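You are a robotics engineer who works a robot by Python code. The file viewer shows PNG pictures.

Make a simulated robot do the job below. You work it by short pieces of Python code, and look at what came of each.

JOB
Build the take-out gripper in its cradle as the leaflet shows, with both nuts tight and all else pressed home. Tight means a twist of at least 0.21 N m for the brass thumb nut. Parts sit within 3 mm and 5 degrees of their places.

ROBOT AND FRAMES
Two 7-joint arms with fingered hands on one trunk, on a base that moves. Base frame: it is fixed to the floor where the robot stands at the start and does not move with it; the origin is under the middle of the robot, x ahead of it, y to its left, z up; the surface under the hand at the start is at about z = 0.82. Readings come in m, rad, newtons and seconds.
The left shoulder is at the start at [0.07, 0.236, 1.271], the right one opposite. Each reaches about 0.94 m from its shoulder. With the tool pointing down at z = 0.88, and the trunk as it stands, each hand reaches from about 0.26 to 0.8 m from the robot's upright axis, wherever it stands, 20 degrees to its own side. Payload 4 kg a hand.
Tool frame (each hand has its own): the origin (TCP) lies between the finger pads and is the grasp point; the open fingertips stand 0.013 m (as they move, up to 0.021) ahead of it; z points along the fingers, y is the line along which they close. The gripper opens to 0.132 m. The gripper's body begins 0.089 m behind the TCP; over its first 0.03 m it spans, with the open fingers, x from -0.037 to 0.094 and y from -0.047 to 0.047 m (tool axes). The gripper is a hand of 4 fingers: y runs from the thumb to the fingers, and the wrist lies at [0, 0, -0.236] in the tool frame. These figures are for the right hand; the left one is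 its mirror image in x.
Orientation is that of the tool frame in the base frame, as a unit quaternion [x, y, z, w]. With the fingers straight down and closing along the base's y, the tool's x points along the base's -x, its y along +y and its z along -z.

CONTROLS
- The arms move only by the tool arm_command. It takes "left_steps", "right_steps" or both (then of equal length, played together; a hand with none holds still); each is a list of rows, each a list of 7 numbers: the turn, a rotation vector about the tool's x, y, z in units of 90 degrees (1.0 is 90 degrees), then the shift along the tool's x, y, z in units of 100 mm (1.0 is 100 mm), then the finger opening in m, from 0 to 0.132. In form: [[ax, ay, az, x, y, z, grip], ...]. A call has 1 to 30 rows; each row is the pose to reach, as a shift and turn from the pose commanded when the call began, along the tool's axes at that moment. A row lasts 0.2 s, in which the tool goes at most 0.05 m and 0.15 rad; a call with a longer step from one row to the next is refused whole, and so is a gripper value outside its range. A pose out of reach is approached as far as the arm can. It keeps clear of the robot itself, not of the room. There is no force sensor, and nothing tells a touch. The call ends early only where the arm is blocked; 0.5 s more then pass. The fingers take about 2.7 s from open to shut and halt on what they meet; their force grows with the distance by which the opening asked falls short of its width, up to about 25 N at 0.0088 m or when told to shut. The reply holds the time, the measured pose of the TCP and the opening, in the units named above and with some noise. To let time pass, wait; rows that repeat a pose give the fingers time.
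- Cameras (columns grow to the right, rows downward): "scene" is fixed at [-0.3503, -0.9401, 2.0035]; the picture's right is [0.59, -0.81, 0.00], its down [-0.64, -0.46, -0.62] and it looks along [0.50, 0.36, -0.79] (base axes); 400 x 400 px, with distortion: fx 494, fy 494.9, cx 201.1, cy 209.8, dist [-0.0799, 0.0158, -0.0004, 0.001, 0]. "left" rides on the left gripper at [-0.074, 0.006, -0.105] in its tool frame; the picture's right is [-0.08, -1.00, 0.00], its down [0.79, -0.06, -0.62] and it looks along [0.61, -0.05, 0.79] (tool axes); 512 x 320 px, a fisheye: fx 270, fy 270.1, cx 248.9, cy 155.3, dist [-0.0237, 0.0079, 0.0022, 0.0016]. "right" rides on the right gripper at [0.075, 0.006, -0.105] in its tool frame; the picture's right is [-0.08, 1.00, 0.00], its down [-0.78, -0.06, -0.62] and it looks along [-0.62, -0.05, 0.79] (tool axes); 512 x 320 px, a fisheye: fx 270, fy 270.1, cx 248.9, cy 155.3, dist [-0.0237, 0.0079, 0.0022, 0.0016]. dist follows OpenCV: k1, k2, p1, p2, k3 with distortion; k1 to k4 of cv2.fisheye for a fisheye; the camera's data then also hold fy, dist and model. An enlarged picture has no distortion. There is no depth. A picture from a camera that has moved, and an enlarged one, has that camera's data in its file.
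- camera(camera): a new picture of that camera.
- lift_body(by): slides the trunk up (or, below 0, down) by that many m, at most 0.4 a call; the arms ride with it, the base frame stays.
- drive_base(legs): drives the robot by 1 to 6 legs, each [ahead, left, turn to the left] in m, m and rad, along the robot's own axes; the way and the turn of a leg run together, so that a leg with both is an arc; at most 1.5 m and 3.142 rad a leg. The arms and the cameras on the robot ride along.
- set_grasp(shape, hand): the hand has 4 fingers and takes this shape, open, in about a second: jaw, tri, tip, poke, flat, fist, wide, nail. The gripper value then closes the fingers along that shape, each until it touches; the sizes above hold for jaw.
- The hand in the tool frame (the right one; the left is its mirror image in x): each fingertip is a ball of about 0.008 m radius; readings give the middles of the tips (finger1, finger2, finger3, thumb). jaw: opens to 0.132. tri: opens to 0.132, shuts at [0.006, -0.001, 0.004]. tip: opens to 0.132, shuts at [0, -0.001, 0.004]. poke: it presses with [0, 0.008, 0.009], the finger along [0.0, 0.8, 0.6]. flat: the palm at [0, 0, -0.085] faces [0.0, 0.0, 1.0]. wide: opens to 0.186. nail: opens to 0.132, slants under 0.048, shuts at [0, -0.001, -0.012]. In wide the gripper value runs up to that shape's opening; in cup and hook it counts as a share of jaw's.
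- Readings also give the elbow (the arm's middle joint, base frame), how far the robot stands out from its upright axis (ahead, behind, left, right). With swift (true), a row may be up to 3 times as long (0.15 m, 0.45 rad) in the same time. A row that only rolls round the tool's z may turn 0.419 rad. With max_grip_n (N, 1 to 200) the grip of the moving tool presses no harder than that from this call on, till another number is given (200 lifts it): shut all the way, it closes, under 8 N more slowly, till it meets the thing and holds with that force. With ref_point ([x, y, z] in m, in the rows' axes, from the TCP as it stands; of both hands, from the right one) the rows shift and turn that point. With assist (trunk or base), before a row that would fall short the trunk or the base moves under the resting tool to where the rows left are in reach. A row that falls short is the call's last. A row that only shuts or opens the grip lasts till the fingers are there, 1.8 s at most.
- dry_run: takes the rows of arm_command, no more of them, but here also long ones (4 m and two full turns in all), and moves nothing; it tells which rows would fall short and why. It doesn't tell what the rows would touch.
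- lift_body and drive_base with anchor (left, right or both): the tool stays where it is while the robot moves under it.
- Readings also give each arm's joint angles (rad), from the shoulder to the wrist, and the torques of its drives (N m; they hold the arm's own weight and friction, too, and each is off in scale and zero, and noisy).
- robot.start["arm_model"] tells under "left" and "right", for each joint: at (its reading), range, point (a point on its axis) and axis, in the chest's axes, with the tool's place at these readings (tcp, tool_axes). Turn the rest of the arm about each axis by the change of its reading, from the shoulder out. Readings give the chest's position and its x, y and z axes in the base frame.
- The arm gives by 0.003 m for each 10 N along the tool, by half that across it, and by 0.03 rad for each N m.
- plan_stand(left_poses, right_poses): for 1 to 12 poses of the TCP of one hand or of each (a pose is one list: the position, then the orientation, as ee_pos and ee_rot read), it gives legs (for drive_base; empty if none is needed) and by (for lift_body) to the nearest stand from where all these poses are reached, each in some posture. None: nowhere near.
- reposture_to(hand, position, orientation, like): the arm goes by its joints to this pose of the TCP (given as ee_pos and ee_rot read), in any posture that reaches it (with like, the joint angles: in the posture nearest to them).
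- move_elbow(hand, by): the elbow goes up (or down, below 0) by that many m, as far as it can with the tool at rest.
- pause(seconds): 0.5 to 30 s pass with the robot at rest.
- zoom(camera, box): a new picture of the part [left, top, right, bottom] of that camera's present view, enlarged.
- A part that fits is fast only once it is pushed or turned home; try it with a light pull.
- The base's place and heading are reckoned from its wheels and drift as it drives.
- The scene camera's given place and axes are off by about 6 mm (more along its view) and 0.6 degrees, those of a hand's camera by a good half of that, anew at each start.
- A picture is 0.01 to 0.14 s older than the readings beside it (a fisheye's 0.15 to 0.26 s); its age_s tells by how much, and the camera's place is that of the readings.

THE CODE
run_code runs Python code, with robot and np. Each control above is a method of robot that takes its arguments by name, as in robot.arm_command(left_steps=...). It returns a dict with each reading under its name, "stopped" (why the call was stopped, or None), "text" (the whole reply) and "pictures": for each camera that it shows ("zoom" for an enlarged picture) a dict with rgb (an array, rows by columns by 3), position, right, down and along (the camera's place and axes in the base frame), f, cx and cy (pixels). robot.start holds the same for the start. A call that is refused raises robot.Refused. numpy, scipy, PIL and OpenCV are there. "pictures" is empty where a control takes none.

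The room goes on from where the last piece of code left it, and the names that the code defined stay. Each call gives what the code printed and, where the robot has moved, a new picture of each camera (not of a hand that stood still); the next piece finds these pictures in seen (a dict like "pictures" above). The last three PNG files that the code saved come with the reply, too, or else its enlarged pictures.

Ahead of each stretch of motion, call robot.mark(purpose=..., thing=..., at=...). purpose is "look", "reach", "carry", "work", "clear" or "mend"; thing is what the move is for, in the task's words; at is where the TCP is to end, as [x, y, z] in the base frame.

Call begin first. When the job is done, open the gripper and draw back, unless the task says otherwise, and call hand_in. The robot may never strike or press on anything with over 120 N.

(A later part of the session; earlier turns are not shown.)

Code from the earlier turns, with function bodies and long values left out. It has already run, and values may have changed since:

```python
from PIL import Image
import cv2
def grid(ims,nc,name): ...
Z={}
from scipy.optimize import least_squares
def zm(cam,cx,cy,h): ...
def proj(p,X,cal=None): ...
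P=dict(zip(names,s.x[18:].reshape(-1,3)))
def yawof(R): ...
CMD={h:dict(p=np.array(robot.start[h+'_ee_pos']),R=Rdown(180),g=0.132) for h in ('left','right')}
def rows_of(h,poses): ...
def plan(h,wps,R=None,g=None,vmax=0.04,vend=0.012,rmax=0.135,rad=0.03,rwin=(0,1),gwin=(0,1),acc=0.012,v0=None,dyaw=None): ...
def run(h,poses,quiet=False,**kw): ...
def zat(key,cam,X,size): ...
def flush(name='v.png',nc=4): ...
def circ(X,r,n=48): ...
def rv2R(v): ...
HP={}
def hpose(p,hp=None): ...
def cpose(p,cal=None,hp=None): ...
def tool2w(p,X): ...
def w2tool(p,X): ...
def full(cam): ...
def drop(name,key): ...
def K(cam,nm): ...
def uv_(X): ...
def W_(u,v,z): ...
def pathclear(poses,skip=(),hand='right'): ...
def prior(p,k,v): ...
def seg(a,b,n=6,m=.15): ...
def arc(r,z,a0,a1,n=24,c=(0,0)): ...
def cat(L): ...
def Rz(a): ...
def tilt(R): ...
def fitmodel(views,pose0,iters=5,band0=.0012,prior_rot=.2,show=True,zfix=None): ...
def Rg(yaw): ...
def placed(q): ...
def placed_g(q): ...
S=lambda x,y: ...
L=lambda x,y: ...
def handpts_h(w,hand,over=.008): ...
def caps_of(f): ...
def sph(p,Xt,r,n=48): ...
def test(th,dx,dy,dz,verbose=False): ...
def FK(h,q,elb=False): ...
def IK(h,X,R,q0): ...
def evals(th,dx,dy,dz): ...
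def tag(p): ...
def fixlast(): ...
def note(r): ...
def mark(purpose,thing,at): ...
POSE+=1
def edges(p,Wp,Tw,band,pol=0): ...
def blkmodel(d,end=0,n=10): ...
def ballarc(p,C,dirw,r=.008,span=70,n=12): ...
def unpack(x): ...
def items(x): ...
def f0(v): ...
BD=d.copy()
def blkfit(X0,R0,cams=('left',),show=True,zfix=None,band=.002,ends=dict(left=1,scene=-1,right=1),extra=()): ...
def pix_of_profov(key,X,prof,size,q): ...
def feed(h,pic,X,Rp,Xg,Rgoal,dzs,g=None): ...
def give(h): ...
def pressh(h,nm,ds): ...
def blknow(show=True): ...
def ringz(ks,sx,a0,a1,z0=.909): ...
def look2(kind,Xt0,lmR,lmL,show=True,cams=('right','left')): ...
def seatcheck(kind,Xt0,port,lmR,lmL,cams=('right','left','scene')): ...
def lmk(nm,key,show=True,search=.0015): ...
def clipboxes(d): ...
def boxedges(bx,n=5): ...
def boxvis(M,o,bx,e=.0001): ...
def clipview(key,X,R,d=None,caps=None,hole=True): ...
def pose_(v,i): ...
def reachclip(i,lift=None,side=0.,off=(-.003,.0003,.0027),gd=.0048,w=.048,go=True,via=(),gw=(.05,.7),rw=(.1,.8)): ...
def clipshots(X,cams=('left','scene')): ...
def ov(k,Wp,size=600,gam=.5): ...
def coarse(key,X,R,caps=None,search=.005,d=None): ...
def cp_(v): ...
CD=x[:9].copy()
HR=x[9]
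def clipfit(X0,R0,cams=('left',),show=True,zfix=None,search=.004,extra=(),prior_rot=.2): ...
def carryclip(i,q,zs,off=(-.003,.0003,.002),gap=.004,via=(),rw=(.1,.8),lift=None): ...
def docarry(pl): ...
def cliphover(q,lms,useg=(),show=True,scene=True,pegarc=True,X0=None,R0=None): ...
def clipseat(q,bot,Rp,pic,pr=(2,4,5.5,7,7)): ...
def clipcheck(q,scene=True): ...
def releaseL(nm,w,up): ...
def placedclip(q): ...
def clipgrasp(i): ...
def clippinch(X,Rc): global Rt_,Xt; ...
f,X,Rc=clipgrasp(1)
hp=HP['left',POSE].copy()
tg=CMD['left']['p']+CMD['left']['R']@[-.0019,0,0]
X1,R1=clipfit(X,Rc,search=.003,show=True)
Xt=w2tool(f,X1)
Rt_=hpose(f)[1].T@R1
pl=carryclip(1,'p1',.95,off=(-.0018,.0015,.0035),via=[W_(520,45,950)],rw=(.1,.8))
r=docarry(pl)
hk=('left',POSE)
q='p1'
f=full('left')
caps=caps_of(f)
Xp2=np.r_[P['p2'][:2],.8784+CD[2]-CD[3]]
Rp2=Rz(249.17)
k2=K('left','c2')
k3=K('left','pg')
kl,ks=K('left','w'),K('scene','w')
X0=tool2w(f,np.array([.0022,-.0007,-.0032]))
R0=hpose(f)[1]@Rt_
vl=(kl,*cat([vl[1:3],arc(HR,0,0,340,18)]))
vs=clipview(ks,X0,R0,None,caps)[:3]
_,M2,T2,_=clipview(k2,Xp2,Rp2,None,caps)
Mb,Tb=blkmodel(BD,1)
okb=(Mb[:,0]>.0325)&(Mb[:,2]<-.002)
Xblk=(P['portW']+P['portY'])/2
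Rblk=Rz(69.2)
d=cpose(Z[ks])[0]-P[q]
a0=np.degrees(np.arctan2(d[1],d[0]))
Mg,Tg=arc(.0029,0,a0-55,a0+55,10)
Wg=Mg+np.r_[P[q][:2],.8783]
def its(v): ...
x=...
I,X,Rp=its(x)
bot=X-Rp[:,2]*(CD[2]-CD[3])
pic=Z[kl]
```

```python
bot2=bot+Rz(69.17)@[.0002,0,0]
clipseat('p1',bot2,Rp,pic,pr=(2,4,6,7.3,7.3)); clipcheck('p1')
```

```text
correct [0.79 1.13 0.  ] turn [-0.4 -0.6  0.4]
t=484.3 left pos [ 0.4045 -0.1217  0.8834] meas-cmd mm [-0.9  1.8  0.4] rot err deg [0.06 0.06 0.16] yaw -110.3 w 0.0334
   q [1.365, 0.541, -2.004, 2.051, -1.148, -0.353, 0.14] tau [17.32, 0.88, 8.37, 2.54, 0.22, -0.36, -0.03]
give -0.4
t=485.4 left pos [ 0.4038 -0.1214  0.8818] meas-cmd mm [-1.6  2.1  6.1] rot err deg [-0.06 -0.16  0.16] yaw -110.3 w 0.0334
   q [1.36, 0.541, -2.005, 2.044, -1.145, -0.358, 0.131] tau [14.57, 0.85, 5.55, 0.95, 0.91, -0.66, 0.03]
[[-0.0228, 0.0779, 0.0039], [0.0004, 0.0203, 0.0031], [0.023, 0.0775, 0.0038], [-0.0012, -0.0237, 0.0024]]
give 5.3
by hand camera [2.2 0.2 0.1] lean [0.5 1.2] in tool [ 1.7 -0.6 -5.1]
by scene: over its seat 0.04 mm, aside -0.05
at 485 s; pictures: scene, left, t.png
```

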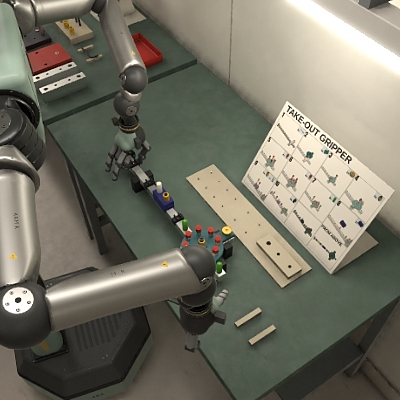

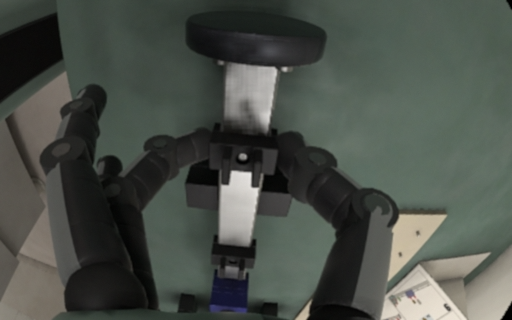

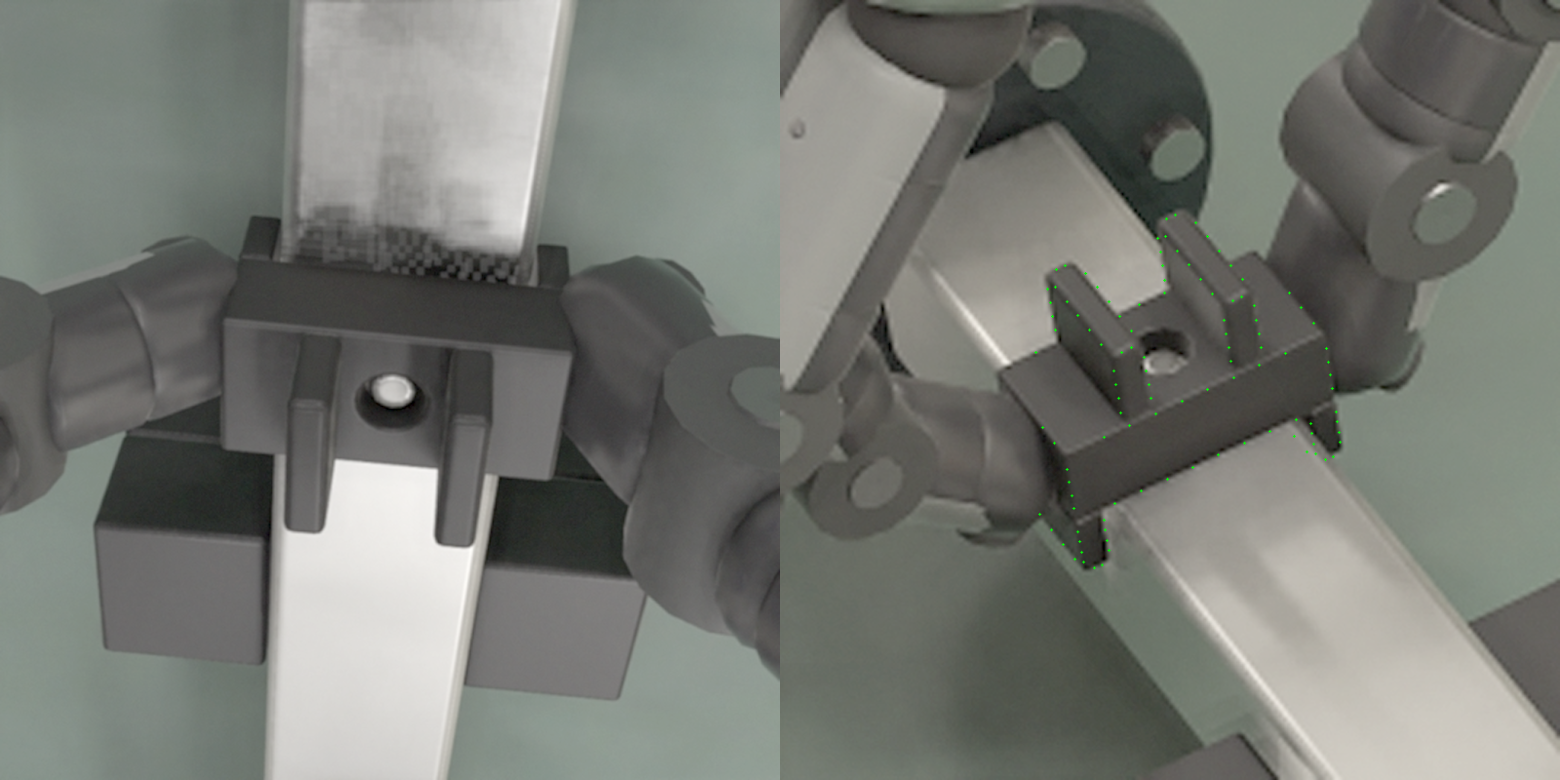

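```python
releaseL('black clip',.046,.0055); placedclip('p1')
p0_=CMD['left']['p'].copy(); tg=W_(490,70,1040)
pl=plan('left',[np.r_[p0_[:2],.96],tg],Rg(246),.10,rwin=(.3,1),gwin=(.25,1),rad=.04,v0=.005,vend=.01,acc=.009)
pathclear([(p+[-.002,.001,.002],R__,g) for p,R__,g in pl],hand='left')
t=robot.dry_run(left_steps=rows_of('left',pl))['text']; print(len(pl),t[:300]); assert 'every row is in reach' in t
mark('clear','black clip',tg); r=run('left',pl)
a=zat(K('scene','all'),'scene',W_(180,0,890),.2); b=zat(K('scene','pl'),'scene',W_(10,0,900),.1)
grid([cv2.resize(i,(800,800),interpolation=cv2.INTER_CUBIC) for i in (a,b)],2,'t.png')
a=zat(K('left','all'),'left',W_(260,0,890),.15); b=zat(K('left','pl'),'left',W_(20,0,900),.11)
grid([cv2.resize(i,(800,800),interpolation=cv2.INTER_CUBIC) for i in (a,b)],2,'t2.png')
```

```text
open 0.0456 [[-0.0235, 0.1011, -0.0106], [0.0001, 0.0296, 0.0046], [0.0232, 0.1012, -0.0113], [-0.0003, -0.032, 0.0031]]
path clearance [(('clipp1', 5.6), 0), (('clipp1', 10.9), 1), (('finsp1', 26.3), 2)] of 10
10 every row is in reach
left fingertips at the last pose, as now bent (base frame): [[0.421, 0.007, 1.058], [0.475, -0.043, 1.038], [0.402, -0.035, 1.058], [0.532, -0.068, 1.036]]
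t=490.2 left pos [ 0.5043 -0.0526  1.0416] meas-cmd mm [-0.5  2.5  1.6] rot err deg [0.01 0.06 0.15] yaw -113.9 w 0.0971
   q [1.852, 0.904, -2.037, 2.248, -1.278, 0.044, -0.082] tau [15.65, -0.87, 9.1, 0.22, 0.22, 0.1, -0.04]
at 490 s; pictures: scene, left, t.png, t2.png
```

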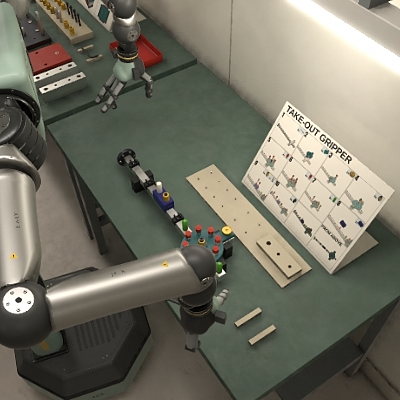

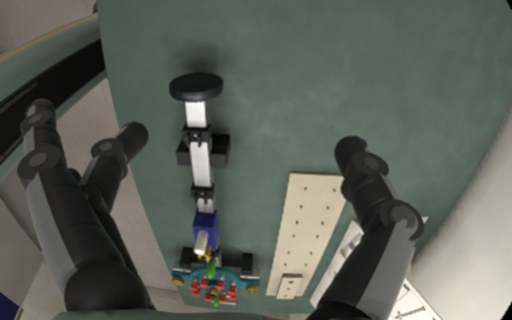

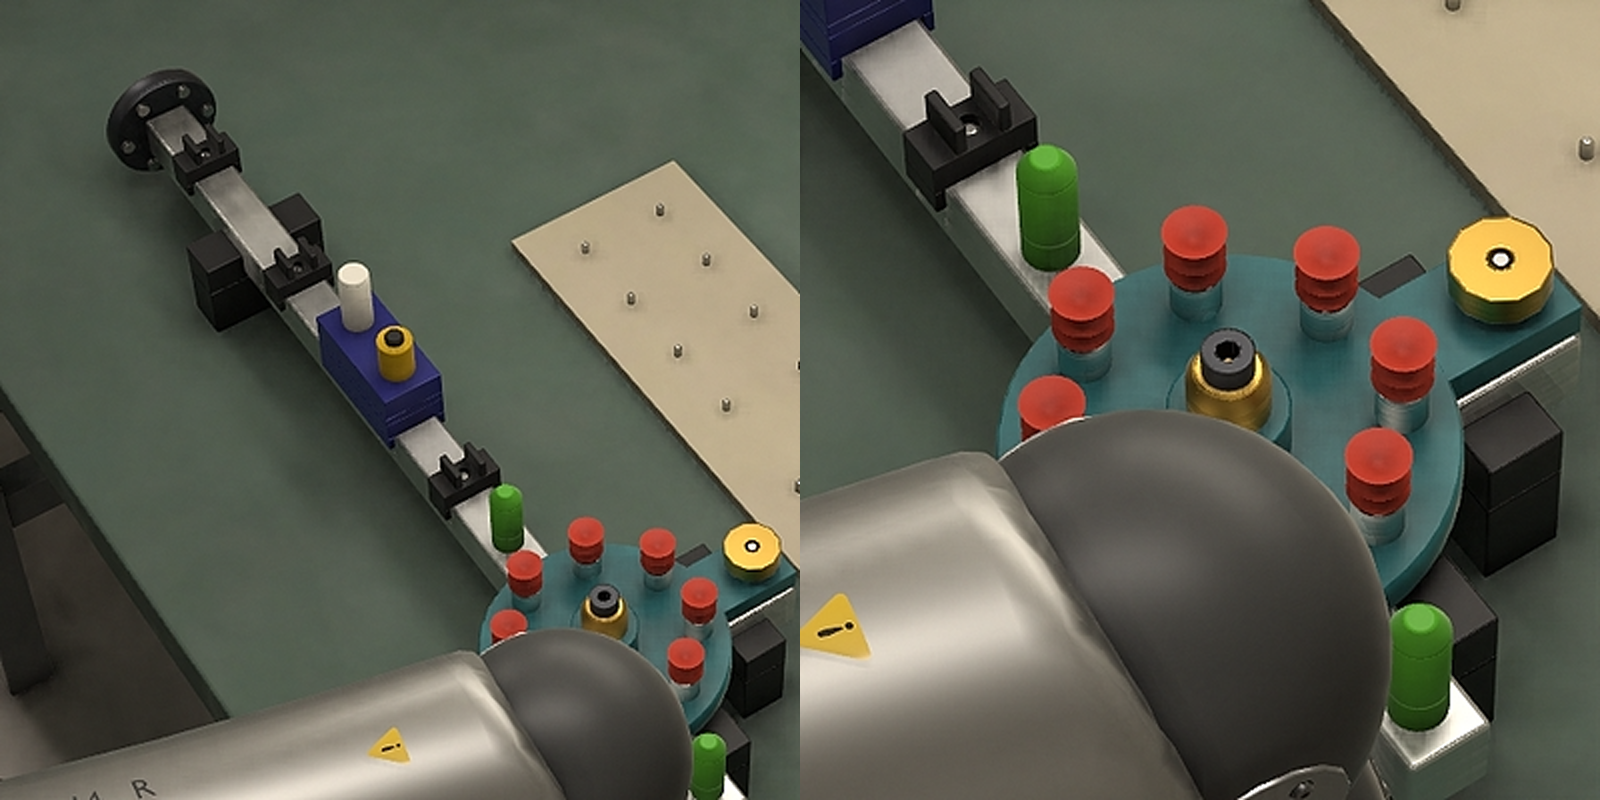

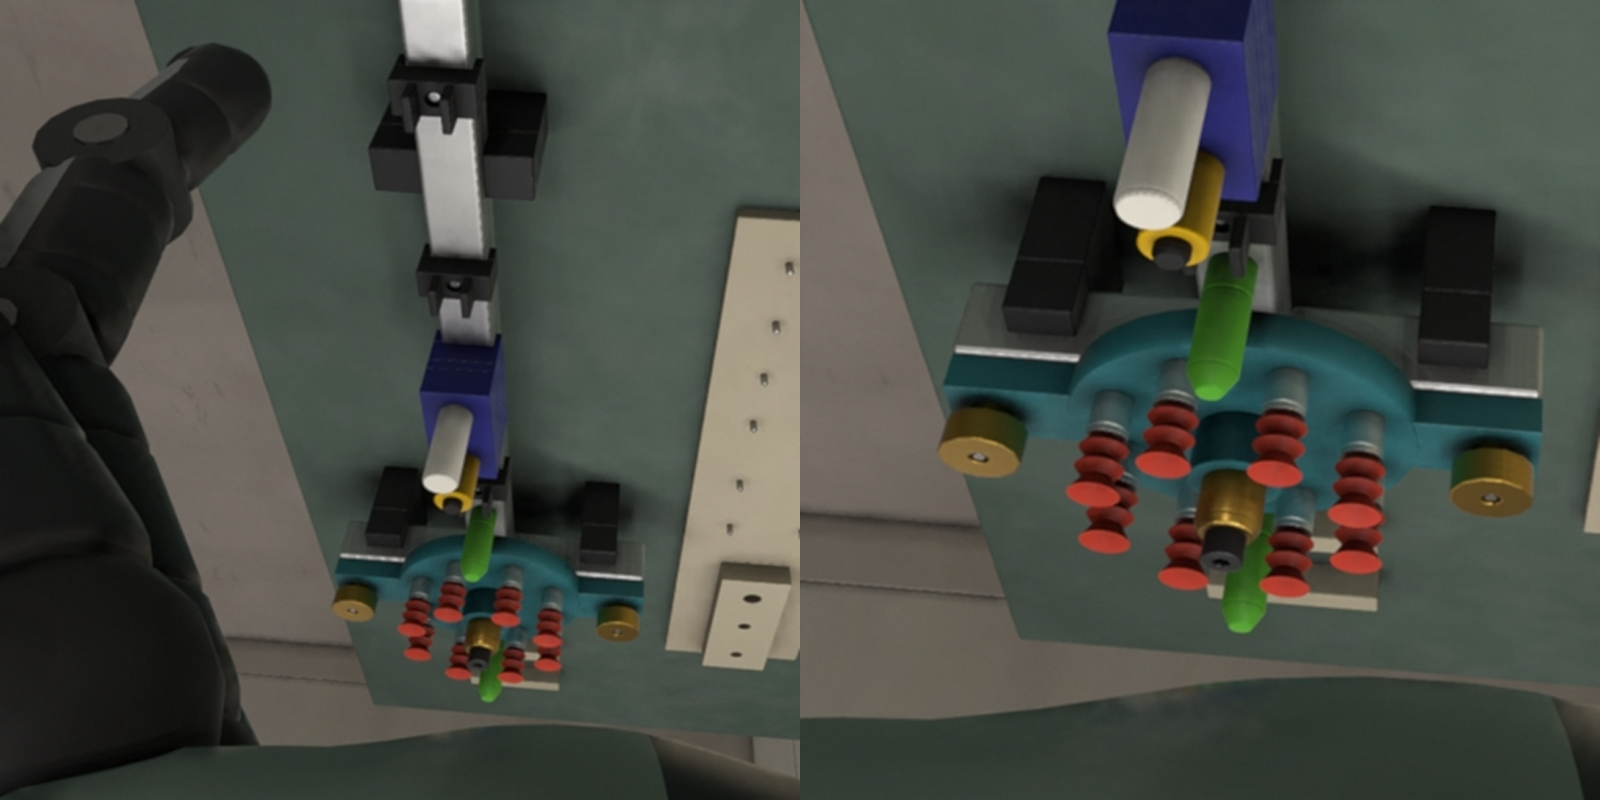

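```python
def offz(k,W0,Tw,Rs):
    v=np.zeros(2); W=lambda v:W0+[0,0,v[0]]+Rs@[0,v[1],0]
    for band in (.002,.001,.0006):
        e,n,ok,sg=edges(Z[k],W(v),Tw,band); v=least_squares(lambda v:(((proj(Z[k],W(v))-e)*n).sum(1)/sg)[ok],v,x_scale=1e-3,loss='cauchy').x
    return np.round(v*1000,2)
Rs=Rz(249.17)
for q in ('p1','p2','p5'):
    Xq=np.r_[P[q][:2],.8783+CD[2]-CD[3]]; k=K('scene','f'+q); zat(k,'scene',Xq,.03); _,M,Tn,_=clipview(k,Xq,Rs); Xf,Rf=fitmodel([(k,M,Tn)],(Xq,Rs),band0=.0008,show=False,zfix=Xq[2])
    print('clip',q,'up, aside mm',offz(k,Xq+M@Rs.T,Tn@Rs.T,Rs),'yaw %.1f'%(yawof(Rf)%360-249.17),'lean',tilt(Rf))
k=K('scene','fb'); zat(k,'scene',Xblk-[0,0,.01],.05); M,Tn=blkmodel(BD,-1); ok=(M[:,2]<-.001)|(abs(M[:,1])>.016)|(M[:,0]<-.033); print('block',offz(k,Xblk+M[ok]@Rblk.T,Tn[ok]@Rblk.T,Rblk))
for nm,r_,dz in [('wP',.0075,-.0003),('yP',.0089,-.0037),('gPp6',.0036,0),('gPp7',.0036,0)]+[(f'cupPq{i}',.00833,0) for i in (0,1,2,3,7)]:
    k=K('scene','f'+nm); zat(k,'scene',P[nm],.025); M,Tn=arc(r_,dz,0,350,30); print(nm,offz(k,P[nm]+M,Tn,Rz(36)))
ims=[cv2.resize(zm('scene',x,y,h)['rgb'],(790,790),interpolation=cv2.INTER_CUBIC) for x,y,h in [(318,185,82),(316,238,30)]]
grid(ims,2,'l.png')
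f=full('scene'); Image.fromarray(cv2.resize(f['rgb'],(1000,1000),interpolation=cv2.INTER_CUBIC)).save('s.png')
```

```text
clip p1 up, aside mm [ 0.11 -0.07] yaw -0.4 lean [-0.4 -0.4]
clip p2 up, aside mm [ 0.15 -0.07] yaw -1.1 lean [-0.2 -0. ]
clip p5 up, aside mm [ 0.43 -0.15] yaw -0.8 lean [-0.   0.3]
block [-0.13  0.12]
wP [ 0.21 -0.04]
yP [ 0.08 -0.02]
gPp6 [0.66 0.44]
gPp7 [0.45 0.36]
cupPq0 [-0.44 -0.02]
cupPq1 [-0.35 -0.03]
cupPq2 [-0.23 -0.  ]
cupPq3 [-0.23  0.01]
cupPq7 [-0.57  0.05]
at 490 s; pictures: l.png, s.png
```

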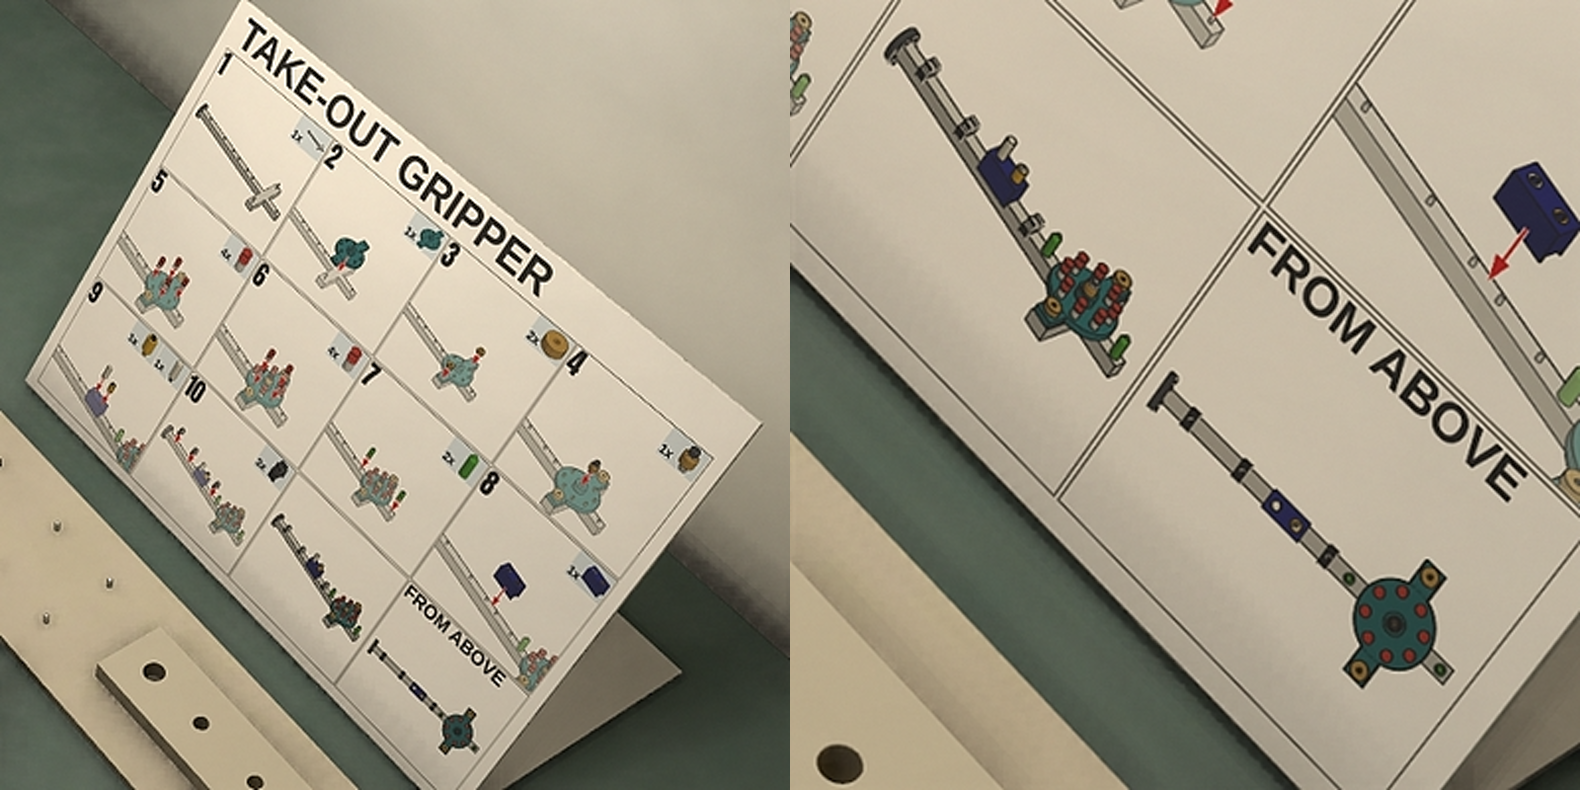

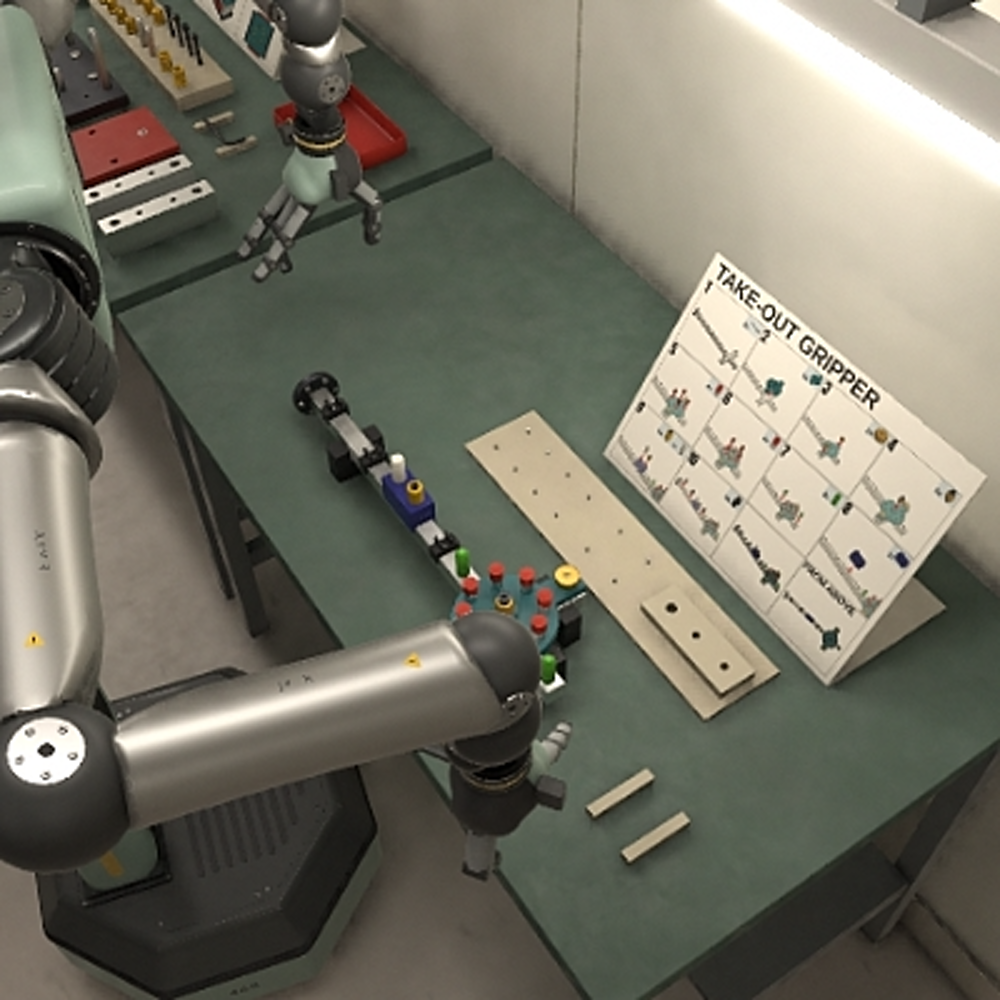

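Request:
hand_in()

```text
Handed in.
```

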